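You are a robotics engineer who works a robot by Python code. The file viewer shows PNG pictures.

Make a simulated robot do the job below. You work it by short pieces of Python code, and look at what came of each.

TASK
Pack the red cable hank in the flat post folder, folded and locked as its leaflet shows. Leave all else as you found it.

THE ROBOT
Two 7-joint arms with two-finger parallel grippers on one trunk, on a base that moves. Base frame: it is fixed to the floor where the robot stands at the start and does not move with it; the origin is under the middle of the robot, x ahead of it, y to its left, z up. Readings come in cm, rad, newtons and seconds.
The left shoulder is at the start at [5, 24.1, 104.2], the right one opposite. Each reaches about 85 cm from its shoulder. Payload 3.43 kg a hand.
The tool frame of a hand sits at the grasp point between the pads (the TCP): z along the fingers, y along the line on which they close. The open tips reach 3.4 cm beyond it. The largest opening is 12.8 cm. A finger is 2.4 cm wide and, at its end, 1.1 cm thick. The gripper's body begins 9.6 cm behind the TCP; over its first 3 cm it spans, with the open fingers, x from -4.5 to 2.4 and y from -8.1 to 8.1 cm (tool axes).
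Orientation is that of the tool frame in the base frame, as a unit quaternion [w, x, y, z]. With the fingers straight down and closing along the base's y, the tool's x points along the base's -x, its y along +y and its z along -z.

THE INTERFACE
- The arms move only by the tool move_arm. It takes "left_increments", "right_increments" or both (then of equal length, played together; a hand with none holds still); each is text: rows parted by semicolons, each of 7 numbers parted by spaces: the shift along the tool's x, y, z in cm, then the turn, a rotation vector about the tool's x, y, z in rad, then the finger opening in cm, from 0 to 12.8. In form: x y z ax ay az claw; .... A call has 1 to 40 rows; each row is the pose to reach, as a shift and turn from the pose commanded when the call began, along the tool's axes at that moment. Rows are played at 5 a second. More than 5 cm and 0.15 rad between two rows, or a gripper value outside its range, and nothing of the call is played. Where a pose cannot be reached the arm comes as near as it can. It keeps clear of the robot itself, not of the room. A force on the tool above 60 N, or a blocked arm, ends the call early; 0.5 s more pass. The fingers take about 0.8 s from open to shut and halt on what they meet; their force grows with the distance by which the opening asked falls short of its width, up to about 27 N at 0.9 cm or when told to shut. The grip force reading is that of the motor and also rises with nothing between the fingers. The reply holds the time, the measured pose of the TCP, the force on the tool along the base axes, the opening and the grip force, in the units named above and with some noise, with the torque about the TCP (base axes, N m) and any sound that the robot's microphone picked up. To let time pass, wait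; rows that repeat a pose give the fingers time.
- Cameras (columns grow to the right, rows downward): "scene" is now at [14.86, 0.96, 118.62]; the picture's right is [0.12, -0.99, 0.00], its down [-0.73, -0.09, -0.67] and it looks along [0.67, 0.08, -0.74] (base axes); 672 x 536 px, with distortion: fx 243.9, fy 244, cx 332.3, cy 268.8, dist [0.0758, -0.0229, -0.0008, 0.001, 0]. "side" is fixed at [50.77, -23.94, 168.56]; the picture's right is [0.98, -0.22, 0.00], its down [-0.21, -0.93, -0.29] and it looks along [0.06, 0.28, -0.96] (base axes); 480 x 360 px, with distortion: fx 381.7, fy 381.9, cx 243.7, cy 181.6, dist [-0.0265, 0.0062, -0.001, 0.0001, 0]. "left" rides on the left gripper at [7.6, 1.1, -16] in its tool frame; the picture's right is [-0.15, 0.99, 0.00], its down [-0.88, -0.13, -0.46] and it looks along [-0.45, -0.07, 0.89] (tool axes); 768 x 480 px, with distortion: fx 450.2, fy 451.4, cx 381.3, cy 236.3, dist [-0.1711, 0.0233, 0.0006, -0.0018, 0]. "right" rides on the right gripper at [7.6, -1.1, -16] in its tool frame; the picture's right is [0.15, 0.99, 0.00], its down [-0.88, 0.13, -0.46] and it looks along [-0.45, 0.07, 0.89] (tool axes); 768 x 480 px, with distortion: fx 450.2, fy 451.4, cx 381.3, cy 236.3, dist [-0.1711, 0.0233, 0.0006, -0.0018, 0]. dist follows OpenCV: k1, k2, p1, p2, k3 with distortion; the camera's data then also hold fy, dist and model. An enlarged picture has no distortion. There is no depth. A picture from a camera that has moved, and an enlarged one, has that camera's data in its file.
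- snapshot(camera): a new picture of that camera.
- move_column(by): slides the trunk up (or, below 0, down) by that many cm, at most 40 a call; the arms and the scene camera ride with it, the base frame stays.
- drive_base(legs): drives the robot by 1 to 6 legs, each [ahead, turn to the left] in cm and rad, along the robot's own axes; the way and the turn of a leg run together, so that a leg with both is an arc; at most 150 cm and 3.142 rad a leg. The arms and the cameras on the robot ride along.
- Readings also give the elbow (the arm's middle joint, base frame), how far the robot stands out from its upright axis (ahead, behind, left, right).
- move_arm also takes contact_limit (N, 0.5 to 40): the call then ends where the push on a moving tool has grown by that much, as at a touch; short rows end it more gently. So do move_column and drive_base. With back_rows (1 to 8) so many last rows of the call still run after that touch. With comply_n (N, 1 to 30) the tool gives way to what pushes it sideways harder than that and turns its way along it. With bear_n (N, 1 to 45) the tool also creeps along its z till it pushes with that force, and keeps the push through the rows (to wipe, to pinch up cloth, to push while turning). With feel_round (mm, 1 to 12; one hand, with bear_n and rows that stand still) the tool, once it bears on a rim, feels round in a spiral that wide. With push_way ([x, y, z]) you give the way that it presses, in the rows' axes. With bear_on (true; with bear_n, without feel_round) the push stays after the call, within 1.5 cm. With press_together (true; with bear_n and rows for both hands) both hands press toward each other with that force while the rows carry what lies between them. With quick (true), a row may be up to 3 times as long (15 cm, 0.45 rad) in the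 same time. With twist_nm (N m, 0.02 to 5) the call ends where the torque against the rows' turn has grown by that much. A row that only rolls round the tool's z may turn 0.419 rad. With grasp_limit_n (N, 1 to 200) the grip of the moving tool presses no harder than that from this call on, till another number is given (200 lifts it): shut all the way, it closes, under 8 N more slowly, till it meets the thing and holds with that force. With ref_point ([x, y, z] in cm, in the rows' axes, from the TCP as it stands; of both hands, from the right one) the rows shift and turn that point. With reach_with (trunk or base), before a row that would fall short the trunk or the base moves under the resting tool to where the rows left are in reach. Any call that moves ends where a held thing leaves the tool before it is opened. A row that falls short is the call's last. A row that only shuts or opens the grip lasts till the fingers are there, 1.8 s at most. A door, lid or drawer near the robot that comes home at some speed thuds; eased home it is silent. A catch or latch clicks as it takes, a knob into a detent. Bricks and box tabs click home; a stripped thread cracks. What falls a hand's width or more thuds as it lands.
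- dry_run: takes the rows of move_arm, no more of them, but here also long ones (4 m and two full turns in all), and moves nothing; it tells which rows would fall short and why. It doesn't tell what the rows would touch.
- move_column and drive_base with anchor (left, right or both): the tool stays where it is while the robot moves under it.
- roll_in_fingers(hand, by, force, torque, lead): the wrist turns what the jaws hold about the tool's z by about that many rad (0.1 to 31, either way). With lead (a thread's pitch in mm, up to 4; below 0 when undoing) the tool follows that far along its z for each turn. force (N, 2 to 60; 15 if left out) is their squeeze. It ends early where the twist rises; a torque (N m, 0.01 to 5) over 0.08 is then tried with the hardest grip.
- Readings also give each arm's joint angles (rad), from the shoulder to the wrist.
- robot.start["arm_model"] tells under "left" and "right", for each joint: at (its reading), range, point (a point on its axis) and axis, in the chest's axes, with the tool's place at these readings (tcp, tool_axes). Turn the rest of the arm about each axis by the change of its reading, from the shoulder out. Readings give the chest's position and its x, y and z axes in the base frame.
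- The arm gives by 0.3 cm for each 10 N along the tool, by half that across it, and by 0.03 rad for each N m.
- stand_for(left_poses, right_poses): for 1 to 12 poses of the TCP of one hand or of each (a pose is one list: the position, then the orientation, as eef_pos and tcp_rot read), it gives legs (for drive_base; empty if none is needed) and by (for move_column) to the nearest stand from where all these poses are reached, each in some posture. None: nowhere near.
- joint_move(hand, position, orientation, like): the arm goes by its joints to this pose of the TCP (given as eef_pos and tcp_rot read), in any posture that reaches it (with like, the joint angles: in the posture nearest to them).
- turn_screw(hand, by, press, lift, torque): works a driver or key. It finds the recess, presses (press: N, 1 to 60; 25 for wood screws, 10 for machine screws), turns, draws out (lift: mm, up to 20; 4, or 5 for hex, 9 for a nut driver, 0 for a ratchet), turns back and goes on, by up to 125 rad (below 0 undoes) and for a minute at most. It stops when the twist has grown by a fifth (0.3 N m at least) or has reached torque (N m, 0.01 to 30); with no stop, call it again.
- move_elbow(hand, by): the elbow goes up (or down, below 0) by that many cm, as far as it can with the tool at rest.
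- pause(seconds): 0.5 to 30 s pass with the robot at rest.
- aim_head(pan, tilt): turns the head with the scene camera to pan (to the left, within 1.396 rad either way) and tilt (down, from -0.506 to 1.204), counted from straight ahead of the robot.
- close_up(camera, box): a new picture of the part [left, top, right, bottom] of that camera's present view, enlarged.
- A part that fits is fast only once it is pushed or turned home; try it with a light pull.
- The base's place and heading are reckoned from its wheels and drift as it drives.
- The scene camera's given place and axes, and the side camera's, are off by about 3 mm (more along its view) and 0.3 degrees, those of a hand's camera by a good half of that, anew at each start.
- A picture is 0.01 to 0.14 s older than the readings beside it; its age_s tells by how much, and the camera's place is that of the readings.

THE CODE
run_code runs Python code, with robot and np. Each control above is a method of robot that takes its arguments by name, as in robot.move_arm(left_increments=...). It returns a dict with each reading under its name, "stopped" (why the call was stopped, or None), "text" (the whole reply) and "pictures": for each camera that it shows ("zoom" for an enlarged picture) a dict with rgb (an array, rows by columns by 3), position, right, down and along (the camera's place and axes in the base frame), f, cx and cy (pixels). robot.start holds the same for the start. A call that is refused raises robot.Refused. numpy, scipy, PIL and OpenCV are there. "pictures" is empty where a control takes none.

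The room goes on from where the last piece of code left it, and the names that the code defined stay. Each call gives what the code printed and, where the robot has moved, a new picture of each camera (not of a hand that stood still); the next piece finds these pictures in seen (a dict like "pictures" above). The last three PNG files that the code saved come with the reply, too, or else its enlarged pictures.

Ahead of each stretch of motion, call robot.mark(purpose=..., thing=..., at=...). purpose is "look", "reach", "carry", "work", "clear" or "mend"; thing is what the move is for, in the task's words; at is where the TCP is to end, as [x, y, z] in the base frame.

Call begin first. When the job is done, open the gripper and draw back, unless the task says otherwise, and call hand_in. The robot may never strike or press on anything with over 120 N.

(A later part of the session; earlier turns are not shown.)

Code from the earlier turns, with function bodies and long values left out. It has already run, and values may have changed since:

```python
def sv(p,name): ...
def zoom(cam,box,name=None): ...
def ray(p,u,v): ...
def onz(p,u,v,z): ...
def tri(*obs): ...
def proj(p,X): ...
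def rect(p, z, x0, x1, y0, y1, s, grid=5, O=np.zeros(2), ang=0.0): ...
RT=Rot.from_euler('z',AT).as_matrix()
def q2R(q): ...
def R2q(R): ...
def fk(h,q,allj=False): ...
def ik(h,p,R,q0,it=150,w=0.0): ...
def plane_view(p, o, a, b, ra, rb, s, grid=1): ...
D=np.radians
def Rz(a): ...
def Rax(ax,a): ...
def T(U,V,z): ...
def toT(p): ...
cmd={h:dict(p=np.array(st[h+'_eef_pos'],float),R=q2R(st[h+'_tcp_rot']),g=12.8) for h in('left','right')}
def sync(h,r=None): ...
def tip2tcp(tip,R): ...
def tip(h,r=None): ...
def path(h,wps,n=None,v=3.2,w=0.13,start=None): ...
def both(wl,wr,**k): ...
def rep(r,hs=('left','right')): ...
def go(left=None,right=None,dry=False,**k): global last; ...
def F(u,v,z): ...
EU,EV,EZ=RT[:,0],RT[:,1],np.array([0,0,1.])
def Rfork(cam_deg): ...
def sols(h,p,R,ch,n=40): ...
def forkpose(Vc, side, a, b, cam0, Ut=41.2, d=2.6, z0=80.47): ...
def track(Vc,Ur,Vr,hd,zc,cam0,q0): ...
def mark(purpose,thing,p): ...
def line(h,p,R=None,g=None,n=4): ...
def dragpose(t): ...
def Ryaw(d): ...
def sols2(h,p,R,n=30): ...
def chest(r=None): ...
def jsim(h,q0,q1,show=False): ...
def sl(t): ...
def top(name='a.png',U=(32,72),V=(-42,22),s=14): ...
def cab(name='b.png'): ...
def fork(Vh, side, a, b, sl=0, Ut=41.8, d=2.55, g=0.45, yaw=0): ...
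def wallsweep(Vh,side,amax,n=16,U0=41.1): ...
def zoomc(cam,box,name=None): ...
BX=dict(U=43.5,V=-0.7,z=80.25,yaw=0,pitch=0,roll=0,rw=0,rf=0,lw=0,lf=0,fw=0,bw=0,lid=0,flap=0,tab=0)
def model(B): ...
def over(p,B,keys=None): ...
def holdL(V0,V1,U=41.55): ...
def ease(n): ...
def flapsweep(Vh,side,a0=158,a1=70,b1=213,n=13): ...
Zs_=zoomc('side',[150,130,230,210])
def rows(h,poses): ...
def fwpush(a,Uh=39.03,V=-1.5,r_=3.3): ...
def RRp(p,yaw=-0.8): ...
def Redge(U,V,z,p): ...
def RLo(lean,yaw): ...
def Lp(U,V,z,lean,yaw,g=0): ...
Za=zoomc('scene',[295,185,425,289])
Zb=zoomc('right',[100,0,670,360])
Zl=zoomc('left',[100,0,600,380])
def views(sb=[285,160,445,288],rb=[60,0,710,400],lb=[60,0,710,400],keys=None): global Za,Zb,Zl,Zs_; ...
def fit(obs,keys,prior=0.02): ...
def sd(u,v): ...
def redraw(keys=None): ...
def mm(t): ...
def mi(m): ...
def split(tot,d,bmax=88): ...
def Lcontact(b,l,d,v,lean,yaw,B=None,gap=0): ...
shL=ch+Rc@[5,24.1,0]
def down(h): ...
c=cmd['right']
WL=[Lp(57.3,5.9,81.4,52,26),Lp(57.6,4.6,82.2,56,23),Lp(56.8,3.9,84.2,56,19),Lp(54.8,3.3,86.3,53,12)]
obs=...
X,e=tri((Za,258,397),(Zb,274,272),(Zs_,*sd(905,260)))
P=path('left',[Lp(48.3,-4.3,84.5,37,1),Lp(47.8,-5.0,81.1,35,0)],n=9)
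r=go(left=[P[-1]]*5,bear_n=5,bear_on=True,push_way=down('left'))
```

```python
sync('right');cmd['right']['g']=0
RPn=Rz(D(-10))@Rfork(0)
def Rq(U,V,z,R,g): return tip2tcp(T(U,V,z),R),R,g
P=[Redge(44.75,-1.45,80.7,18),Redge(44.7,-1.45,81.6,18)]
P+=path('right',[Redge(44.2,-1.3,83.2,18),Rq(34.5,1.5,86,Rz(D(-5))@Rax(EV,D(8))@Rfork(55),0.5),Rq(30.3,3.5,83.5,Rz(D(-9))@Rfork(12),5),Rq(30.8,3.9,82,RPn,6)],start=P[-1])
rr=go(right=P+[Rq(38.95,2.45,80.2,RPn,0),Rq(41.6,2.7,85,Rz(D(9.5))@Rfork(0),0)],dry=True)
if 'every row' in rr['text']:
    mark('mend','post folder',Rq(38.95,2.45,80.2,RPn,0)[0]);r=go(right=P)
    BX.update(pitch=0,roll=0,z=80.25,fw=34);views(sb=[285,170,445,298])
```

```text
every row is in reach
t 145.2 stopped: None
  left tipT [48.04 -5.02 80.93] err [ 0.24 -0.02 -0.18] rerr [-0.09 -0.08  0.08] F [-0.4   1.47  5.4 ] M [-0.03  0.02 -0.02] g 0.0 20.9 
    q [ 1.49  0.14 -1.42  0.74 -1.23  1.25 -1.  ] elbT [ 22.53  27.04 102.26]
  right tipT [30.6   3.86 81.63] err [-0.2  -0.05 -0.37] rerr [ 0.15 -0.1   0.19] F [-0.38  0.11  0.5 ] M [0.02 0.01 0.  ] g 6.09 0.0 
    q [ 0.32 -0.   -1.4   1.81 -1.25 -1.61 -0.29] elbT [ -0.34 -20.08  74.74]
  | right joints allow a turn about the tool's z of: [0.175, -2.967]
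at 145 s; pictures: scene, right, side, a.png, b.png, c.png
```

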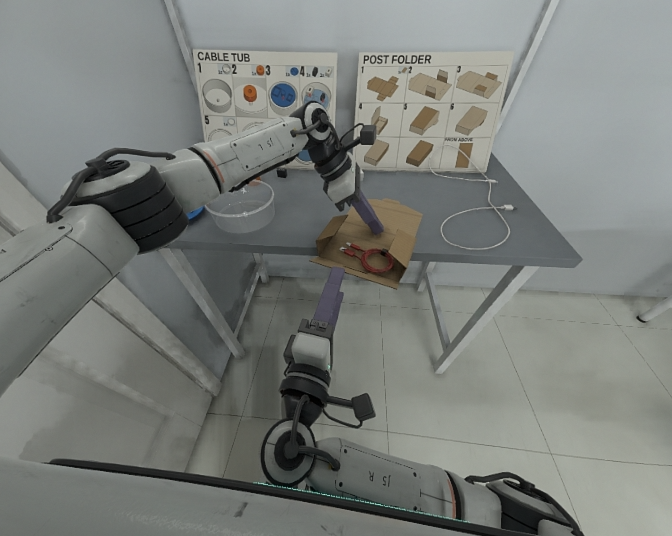

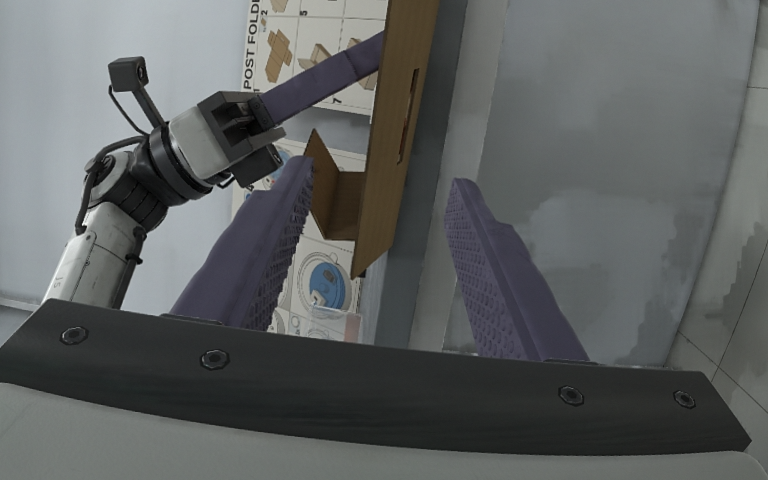

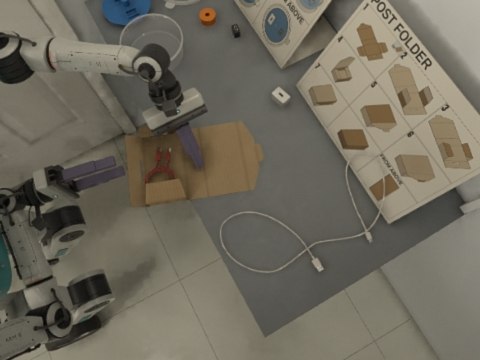

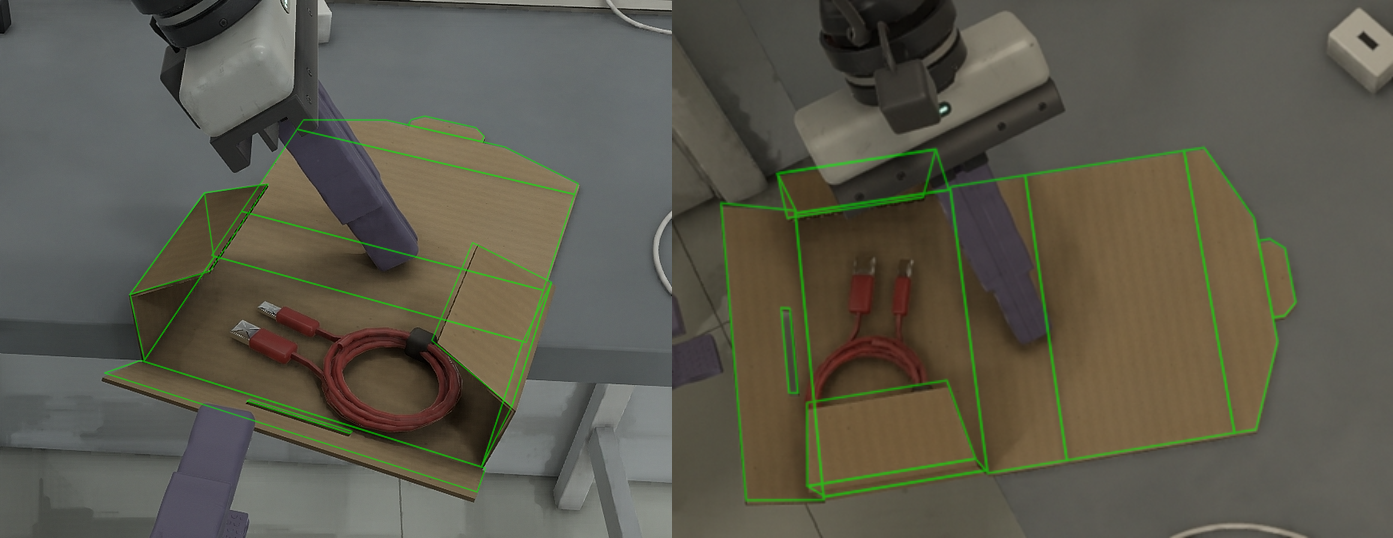

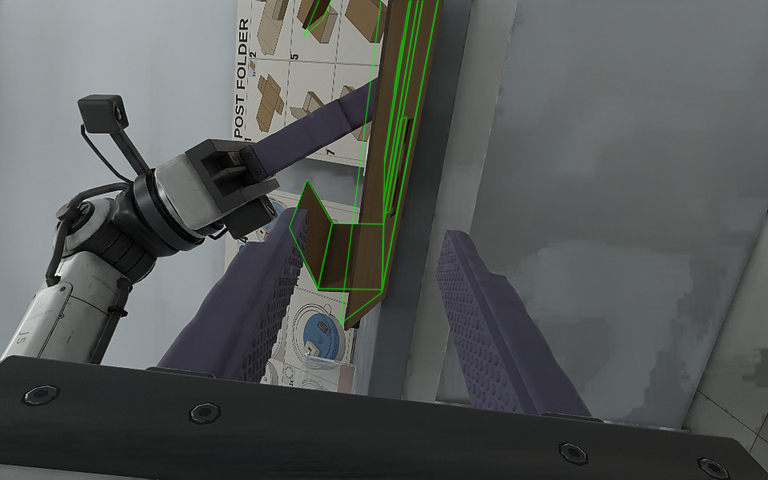

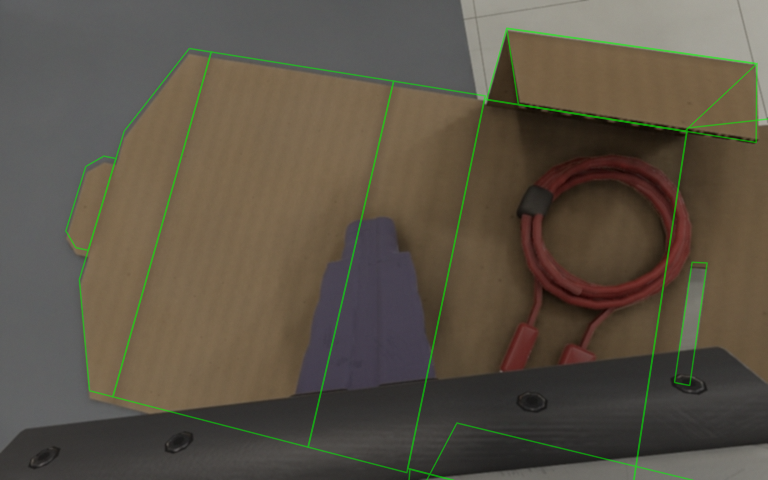

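```python
sync('right');cmd['right']['g']=6
print([Rz(D(19.54))@(toT(onz(Za,u,v,z))-[40.42,-1.47,0]) for u,v,z in[(231,331,80.6),(246,345,80.4),(289,364,80.4)]])
P=path('right',[Rq(38.9,2.45,81.6,RPn,5.6)],n=6)
P+=[Rq(38.9,2.45,z,RPn,g) for z,g in[(81.5,4.6),(81.2,3.6),(80.9,2.6),(80.55,1.8),(80.3,1.2),(80.17,0),(80.17,0),(80.17,0)]]
r=go(right=P,grasp_limit_n=18)
BX.update(fw=0);views(sb=[285,170,445,298])
```

```text
[array([-1.12,  5.45, 80.6 ]), array([-1.6 ,  4.39, 80.4 ]), array([-2.03,  1.81, 80.4 ])]
t 148.9 stopped: None
  left tipT [48.05 -5.03 80.93] err [ 0.25 -0.02 -0.18] rerr [-0.09 -0.08  0.08] F [-0.38  0.84  4.4 ] M [-0.    0.02  0.  ] g 0.0 20.4 
    q [ 1.49  0.14 -1.42  0.74 -1.23  1.25 -1.  ] elbT [ 22.89  27.13 102.18]
  right tipT [38.99  2.41 80.18] err [ 0.09 -0.03  0.03] rerr [ 0.19  0.31 -0.21] F [ 0.42 -0.33 -1.1 ] M [ 0.04  0.01 -0.01] g 0.17 20.6 
    q [ 0.43  0.01 -1.26  1.66 -1.12 -1.46 -0.2 ] elbT [  2.93 -21.08  76.25]
  | right joints allow a turn about the tool's z of: [1.571, -3.84]
at 149 s; pictures: scene, right, side, a.png, b.png, c.png
```

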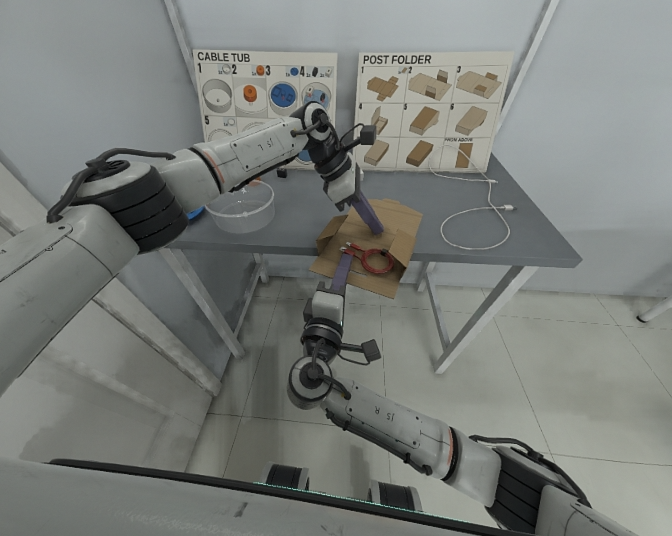

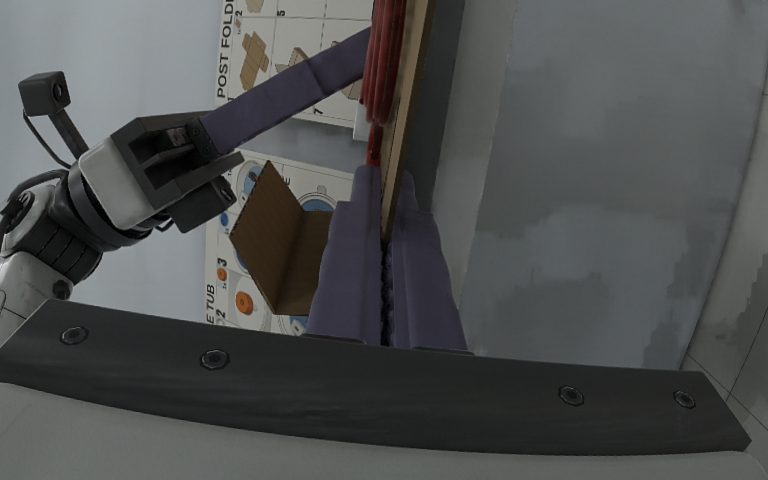

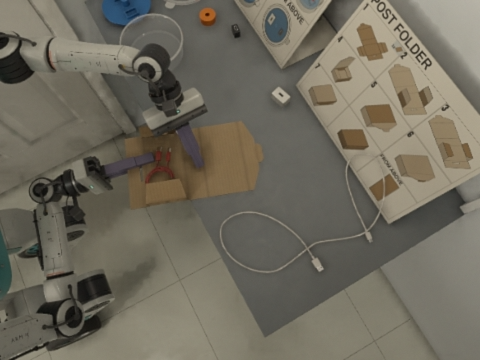

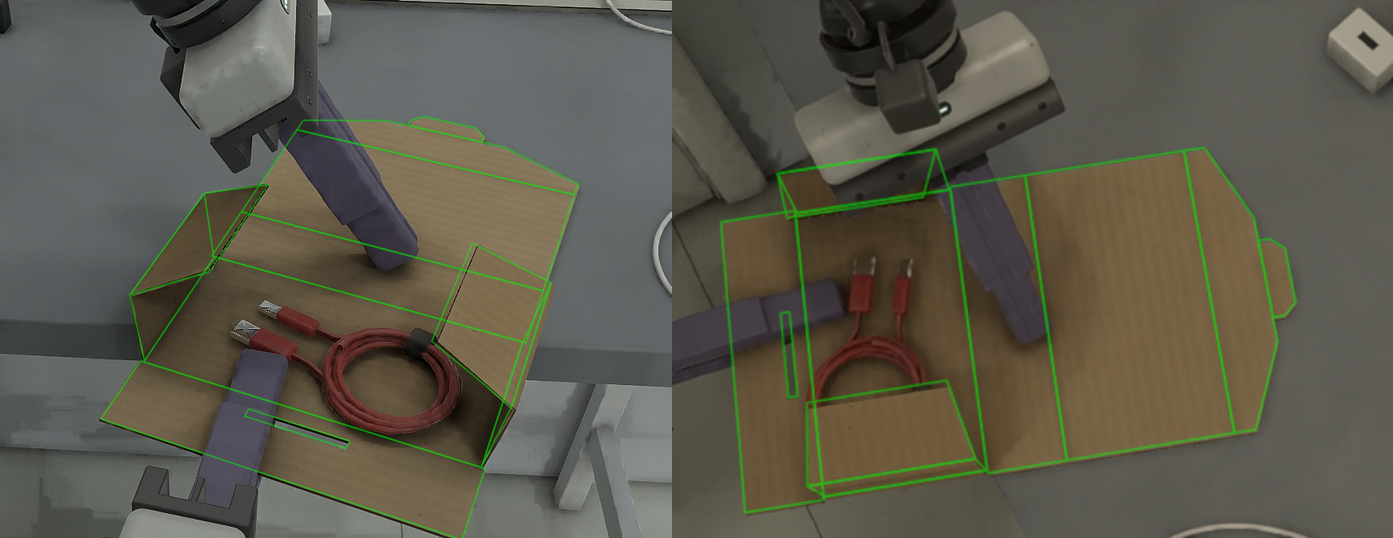

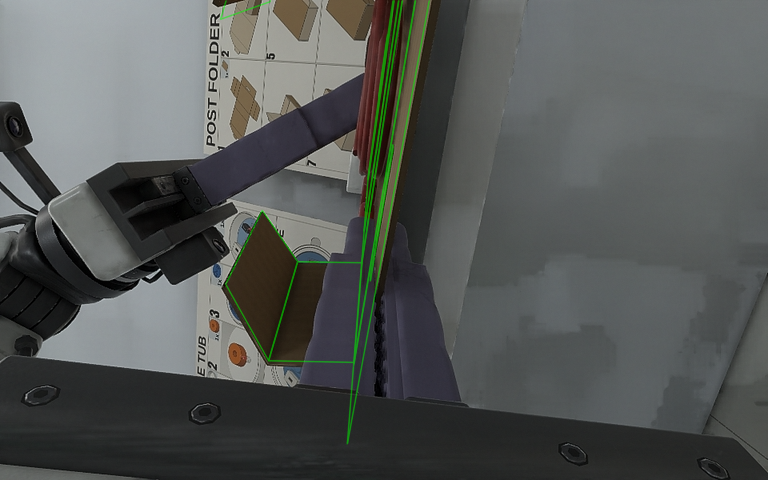

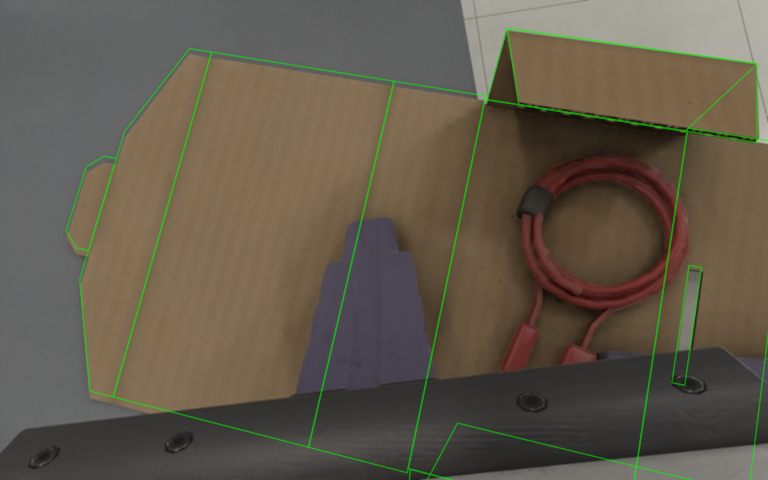

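```python
sync('left');cmd['left']['g']=0
P=path('left',[Lp(48.8,-4.6,83.2,37,2),Lp(55,1.5,84,48,17),Lp(57.5,5,81.6,55,24)],n=10)
mark('reach','lid of the post folder',P[-1][0]);r=go(left=P);sync('left')
c0=np.array([40.42,-1.47,0]);a0=D(-19.5);c1=np.array([44.0,-0.5,0]);t0=toT(cmd['right']['p']+3.4*cmd['right']['R'][:,2]);relR=Rz(-a0)@(t0-c0);print(relR)
def hold(t,dz):
    a=a0*(1-t);R=Rz(a-a0)@RPn;return tip2tcp(RT@(c0+(c1-c0)*t+Rz(a)@relR+[0,0,dz]),R),R,0
P=path('right',[hold(0,2.5),hold(0.2,6.3),hold(0.6,7),hold(1,7)],n=12)
mark('mend','post folder',hold(1,0)[0]);r=go(right=P)
BX.update(U=44.0,V=-0.5,yaw=0,z=87.25,bw=-2,lid=-1);views(sb=[275,130,465,282])
```

```text
t 151.4 stopped: None
  left tipT [57.49  4.96 81.24] err [ 0.   -0.05 -0.35] rerr [ 0.24 -0.07 -0.27] F [-0.32 -0.01  0.9 ] M [-0.   -0.01 -0.02] g 0.0 21.8 
    q [ 1.31  0.43 -1.24  0.85 -1.14  0.91 -0.99] elbT [20.46 36.07 97.3 ]
  right tipT [39.03  2.41 80.16] err [ 0.13 -0.03  0.01] rerr [ 0.19  0.31 -0.21] F [0.22 0.04 0.  ] M [ 0.02 -0.02 -0.02] g 0.18 16.3 
    q [ 0.43  0.01 -1.26  1.66 -1.12 -1.45 -0.2 ] elbT [  2.93 -21.08  76.25]
  | left joints allow a turn about the tool's z of: [1.92, -4.189]
[-2.74  3.19 80.17]
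t 154.0 stopped: None
  left tipT [57.48  4.94 81.24] err [-0.02 -0.02  0.  ] rerr [ 0.07  0.08 -0.02] F [ 0.14 -0.25 -0.6 ] M [ 0.03 -0.02 -0.02] g 0.0 21.2 
    q [ 1.31  0.43 -1.24  0.86 -1.14  0.91 -0.99] elbT [20.46 36.07 97.3 ]
  right tipT [41.48  2.69 87.19] err [0.21 0.03 0.03] rerr [-0.17  0.07 -0.43] F [ 0.01 -1.04 -0.7 ] M [0.02 0.06 0.01] g 0.18 16.6 
    q [ 0.55  0.26 -1.16  1.99 -0.77 -1.16 -0.39] elbT [  5.35 -29.04  78.33]
  | right joints allow a turn about the tool's z of: [1.571, -4.014]
at 154 s; pictures: scene, right, left, side, a.png, b.png, c.png
```

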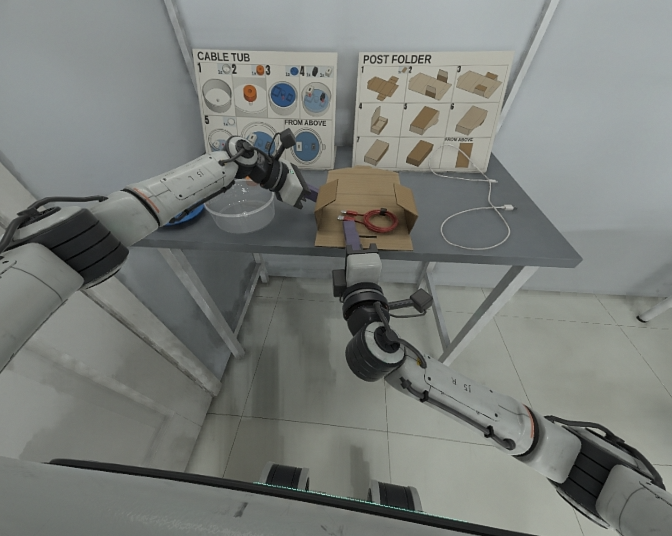

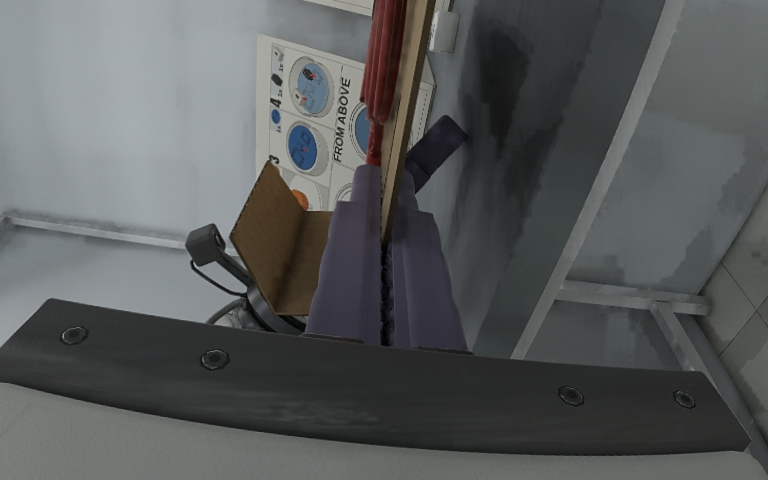

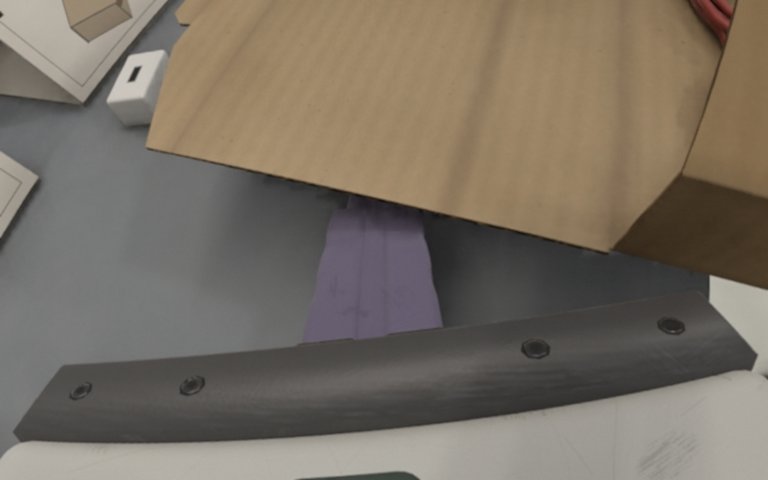

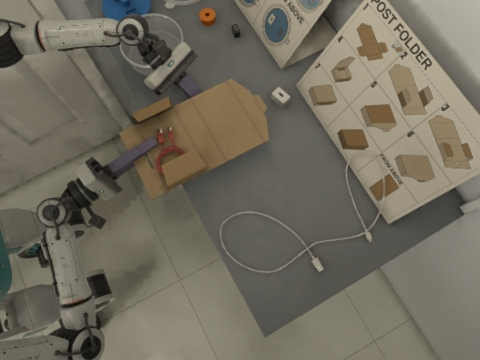

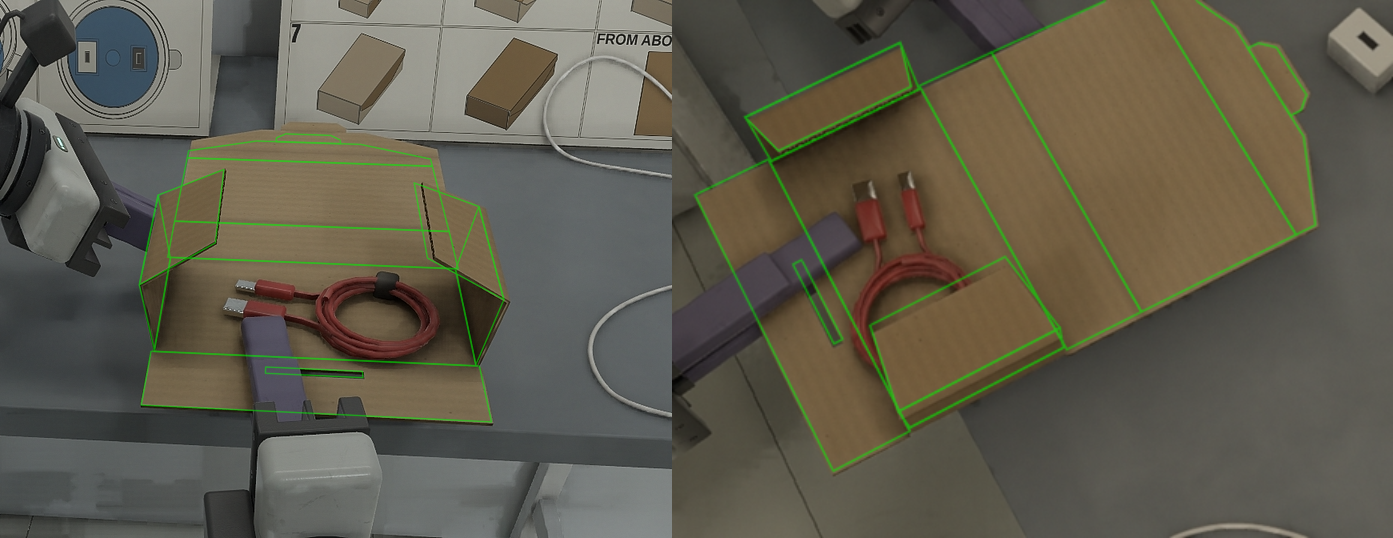

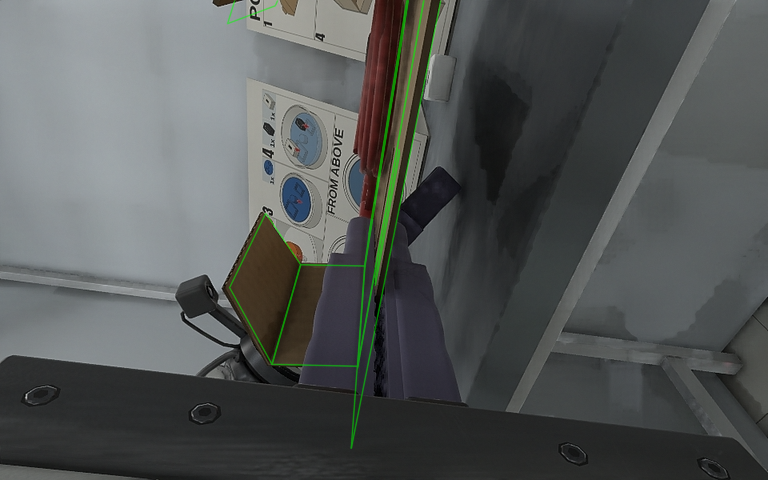

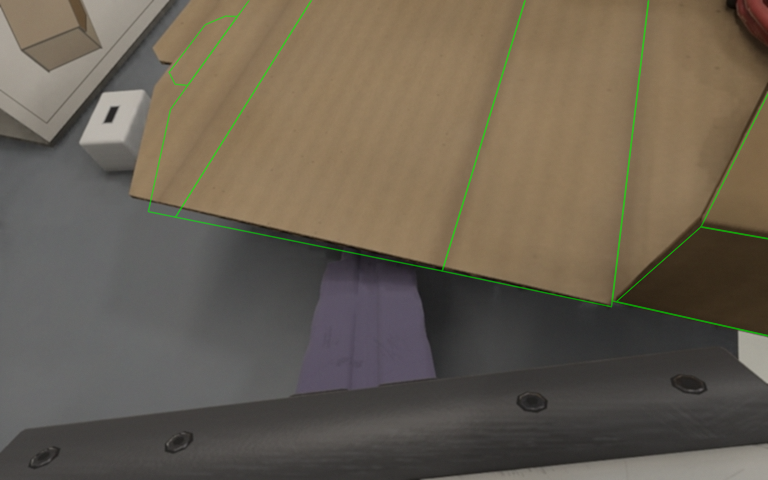

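```python
BX.update(z=80.25,U=44.05)
WL=[]
for t_,d_,v_,le,ya in[(45,5.5,5.4,55,23),(70,7.5,5.0,53,17),(90,9,4.6,50,10),(112,9,4.2,46,3)]:
    b,l=split(t_,d_);w=Lcontact(b,l,d_,v_,le,ya);WL.append(w)
    print(t_,round(b),round(l),toT(w[0]+3.4*w[1][:,2]),'wristdist %.1f'%np.linalg.norm(w[0]-23.6*w[1][:,2]-shL))
WL=[Lp(57.4,4.7,86,53,19),Lp(53.8,4.1,90.5,50,11),Lp(48.5,3.7,93.6,46,3)]
mark('work','fold up the back wall of the post folder',WL[-1][0])
r=go(right=path('right',[hold(1,0.05)],n=8))
r=go(left=path('left',WL,n=11))
b,l=split(112,8.5);BX.update(bw=b,lid=l);views(sb=[275,130,465,282])
```

```text
45 29 16 [60.02  4.9  81.62] wristdist 60.0
70 48 22 [57.43  4.5  85.64] wristdist 59.4
90 63 28 [53.4   4.1  90.81] wristdist 58.2
112 74 38 [47.97  3.7  93.91] wristdist 55.9
t 155.9 stopped: None
  left tipT [57.48  4.98 81.22] err [-0.01  0.02 -0.02] rerr [0. 0. 0.] F [ 0.24  0.45 -2.  ] M [-0.07  0.02 -0.04] g 0.0 21.0 
    q [ 1.31  0.43 -1.24  0.85 -1.14  0.91 -0.99] elbT [20.42 36.02 97.22]
  right tipT [41.55  2.53 80.23] err [ 0.28 -0.13  0.  ] rerr [ 0.28 -0.07 -0.54] F [ 0.05 -2.31  1.2 ] M [ 0.23 -0.21 -0.25] g 0.2 16.4 
    q [ 0.46  0.27 -1.22  1.83 -0.95 -1.06 -0.17] elbT [  3.34 -29.51  77.53]
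  | right joints allow a turn about the tool's z of: [1.92, -4.014]
t 158.4 stopped: None
  left tipT [48.52  3.82 93.75] err [0.02 0.13 0.14] rerr [-0.21  0.05  0.05] F [ 1.08 -0.94 -0.4 ] M [-0.02  0.02  0.  ] g 0.0 20.9 
    q [ 1.57  0.44 -1.24  0.94 -1.1   1.37 -0.97] elbT [ 21.31  35.97 104.79]
  right tipT [41.51  2.54 80.23] err [ 0.25 -0.14  0.02] rerr [ 0.01  0.11 -0.11] F [ 0.12 -0.66 -1.3 ] M [-0.02 -0.01  0.04] g 0.17 16.3 
    q [ 0.47  0.28 -1.22  1.83 -0.94 -1.05 -0.18] elbT [  3.35 -29.62  77.13]
  | left joints allow a turn about the tool's z of: [2.094, -4.189]
at 158 s; pictures: scene, right, left, side, a.png, b.png, c.png
```

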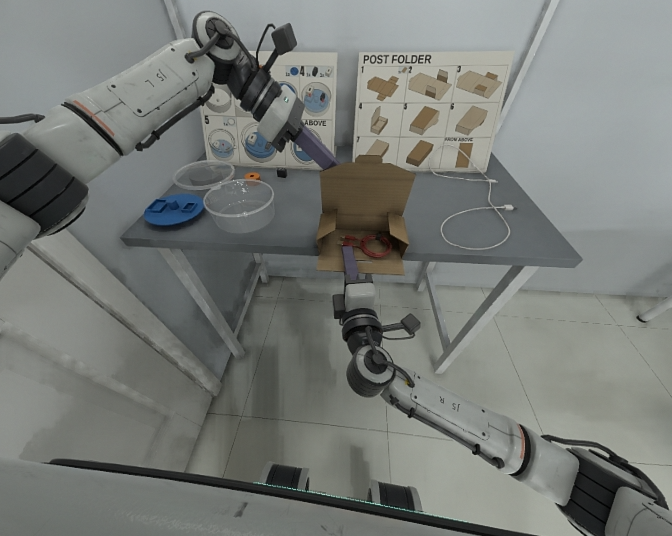

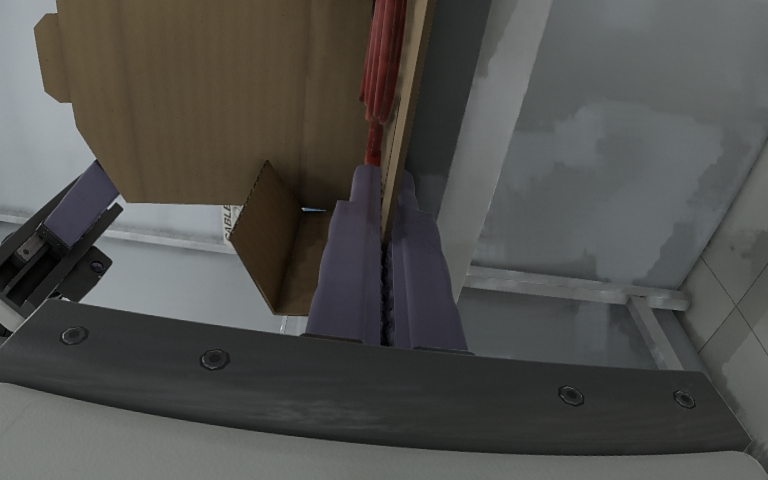

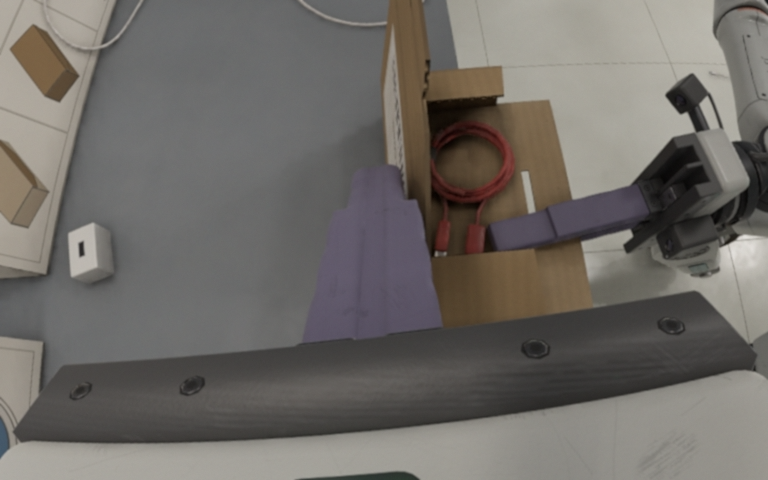

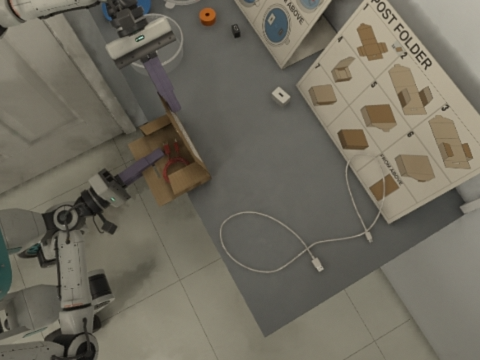

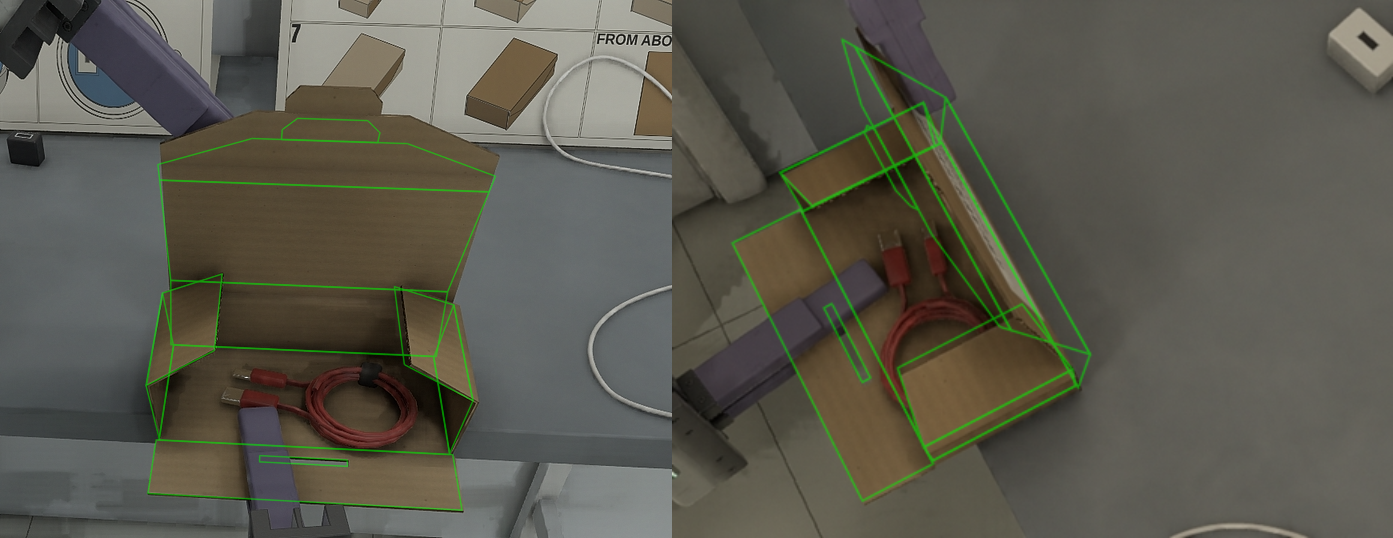

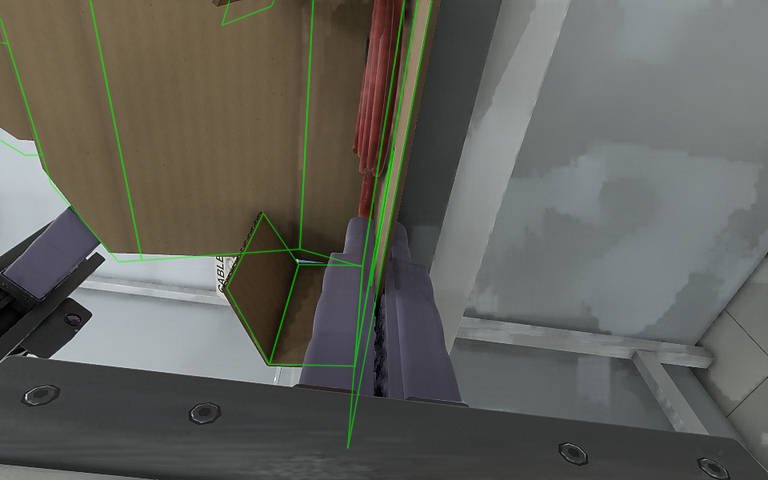

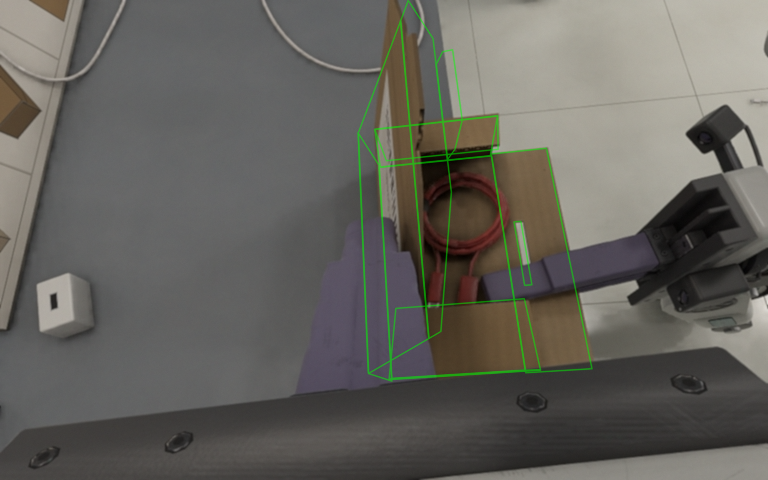

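```python
obs=[(Za,('flap',1),(160,143)),(Za,('flap',4),(499,156)),(Za,('tab',2),(299,86)),(Za,('tab',3),(369,88)),(Za,('lid',3),(453,302)),(Zs_,('flap',1),sd(858,30)),(Zs_,('lid',3),sd(1078,358)),(Zb,('flap',1),(109,253)),(Zb,('lid',0),(296,256))]
fit(obs,['bw','lid','flap'])
WL=[]
for b,l,d_,v_,le,ya in[(83,34,8.2,4.0,45,0),(82,46,7.6,3.8,43,0),(80,62,6.8,3.5,40,0)]:
    w=Lcontact(b,l,d_,v_,le,ya);WL.append(w);print(toT(w[0]+3.4*w[1][:,2]))
mark('work','fold the lid of the post folder over',Lcontact(88,92,4.5,3,35,0)[0])
P=path('left',WL,n=9)
r=go(left=P+[P[-1]]*2,contact_limit=6);print(toT(r.get('left_mean force',[0,0,0])))
BX.update(bw=80,lid=62,flap=0);views(sb=[285,160,445,288])
```

```text
{'U': 44.05, 'V': -0.5, 'z': 80.25, 'yaw': 0, 'pitch': 0, 'roll': 0, 'rw': 84, 'rf': 73, 'lw': 82, 'lf': 69, 'fw': 0, 'bw': 86.68, 'lid': 16.09, 'flap': -2.59, 'tab': 0}
res mm [[-0.9, 0.8], [-2.0, -0.2], [-0.3, -0.0], [-0.6, 0.1], [-2.6, -3.0], [-2.4, -2.9], [-1.6, 1.2], [3.2, -0.5], [-0.6, -0.5]]
[46.89  3.5  93.02]
[45.99  3.3  91.69]
[45.44  3.   89.85]
t 161.2 stopped: None
  left tipT [45.48  3.09 89.89] err [0.03 0.11 0.03] rerr [-0.37  0.15  0.27] F [ 0.1  -0.03  1.4 ] M [ 0.01  0.03 -0.04] g 0.0 21.0 
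    q [ 1.55  0.46 -1.29  1.09 -1.16  1.36 -0.91] elbT [ 21.05  37.06 103.98]
  right tipT [41.52  2.51 80.21] err [ 0.26 -0.16  0.  ] rerr [-0.1   0.24 -0.25] F [ 0.45 -0.24 -1.5 ] M [-0.02  0.01 -0.02] g 0.17 17.1 
    q [ 0.47  0.28 -1.22  1.84 -0.94 -1.06 -0.18] elbT [  3.19 -29.36  77.37]
  | left joints allow a turn about the tool's z of: [2.094, -4.363]
[0.   1.35 1.56]
at 161 s; pictures: scene, left, side, a.png, b.png, c.png
```

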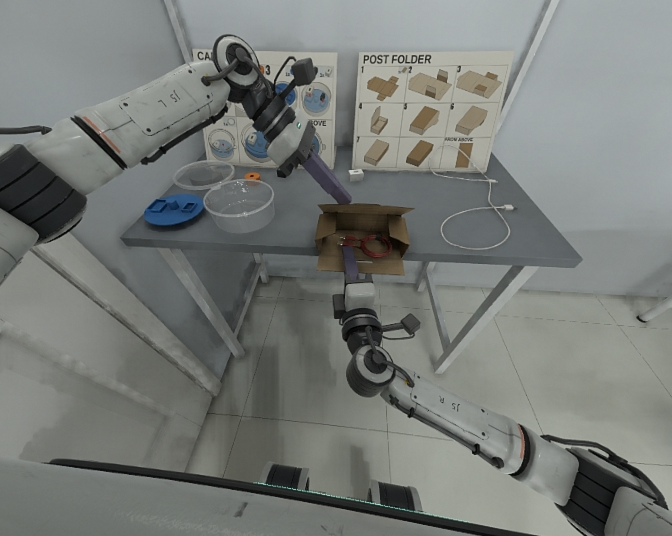

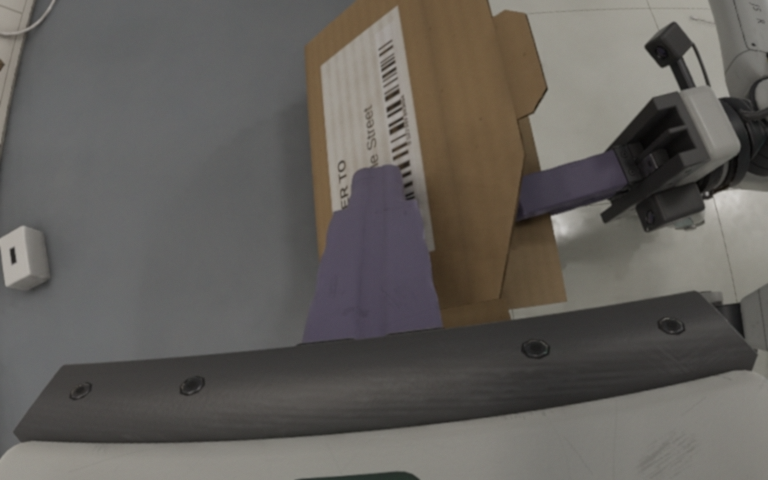

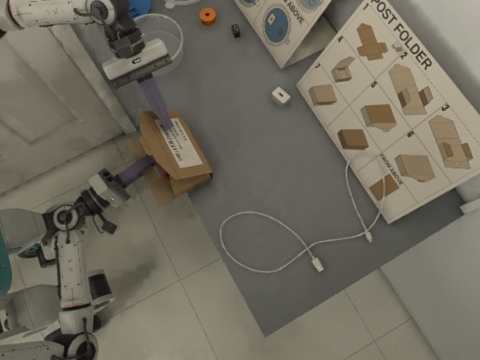

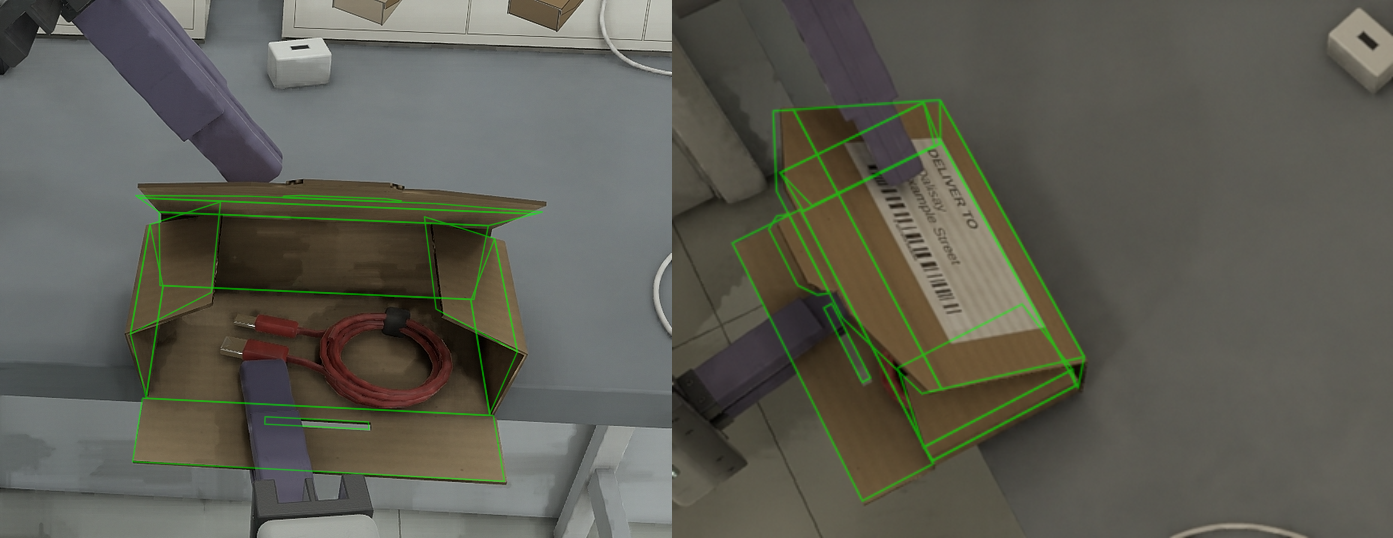

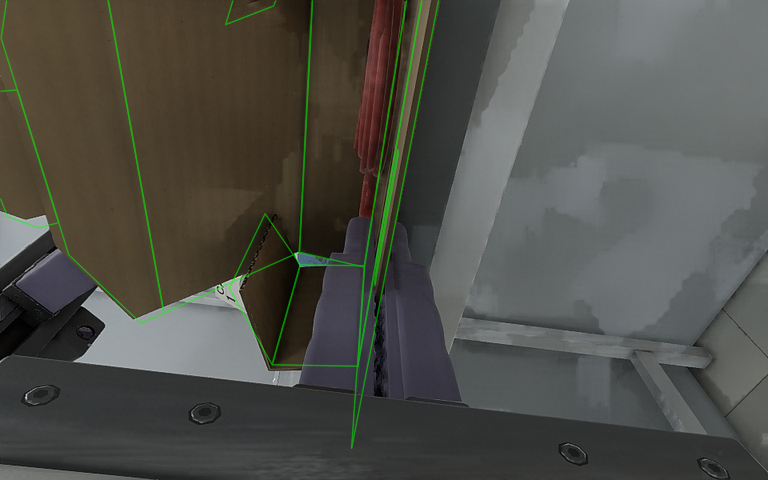

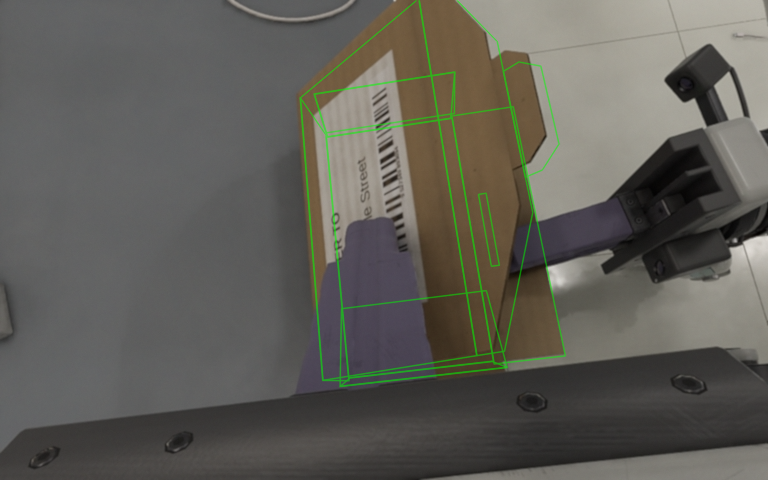

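```python
def Ledge(U,V,z,lean,yaw=0):
    R=RLo(lean,yaw);return tip2tcp(T(U,V,z)+1.2*R[:,0],R),R,0
P=path('left',[Ledge(44.9,3.0,87.2,35),Ledge(44.7,1.8,85.45,30)],n=7)
r=go(left=P+[P[-1]]*3,contact_limit=6);print(toT(r.get('left_mean force',[0,0,0])))
BX.update(bw=82,lid=91,lf=96,rf=94);views(sb=[295,180,435,292])
```

```text
t 163.9 stopped: None
  left tipT [44.94  0.67 86.11] err [ 0.25 -0.09  0.06] rerr [-0.13  0.2  -0.03] F [0.1  1.74 2.2 ] M [ 0.08 -0.    0.03] g 0.0 20.8 
    q [ 1.58  0.34 -1.39  1.06 -1.27  1.37 -0.81] elbT [ 22.14  33.29 104.83]
  right tipT [41.53  2.52 80.22] err [ 0.26 -0.15  0.01] rerr [-0.1   0.24 -0.25] F [-0.08 -0.29 -1.3 ] M [ 0.04  0.05 -0.05] g 0.17 16.3 
    q [ 0.47  0.28 -1.22  1.84 -0.94 -1.06 -0.18] elbT [  3.19 -29.36  77.37]
  | left joints allow a turn about the tool's z of: [2.094, -4.189]
[0.03 1.1  1.09]
at 164 s; pictures: scene, left, side, a.png, b.png, c.png
```

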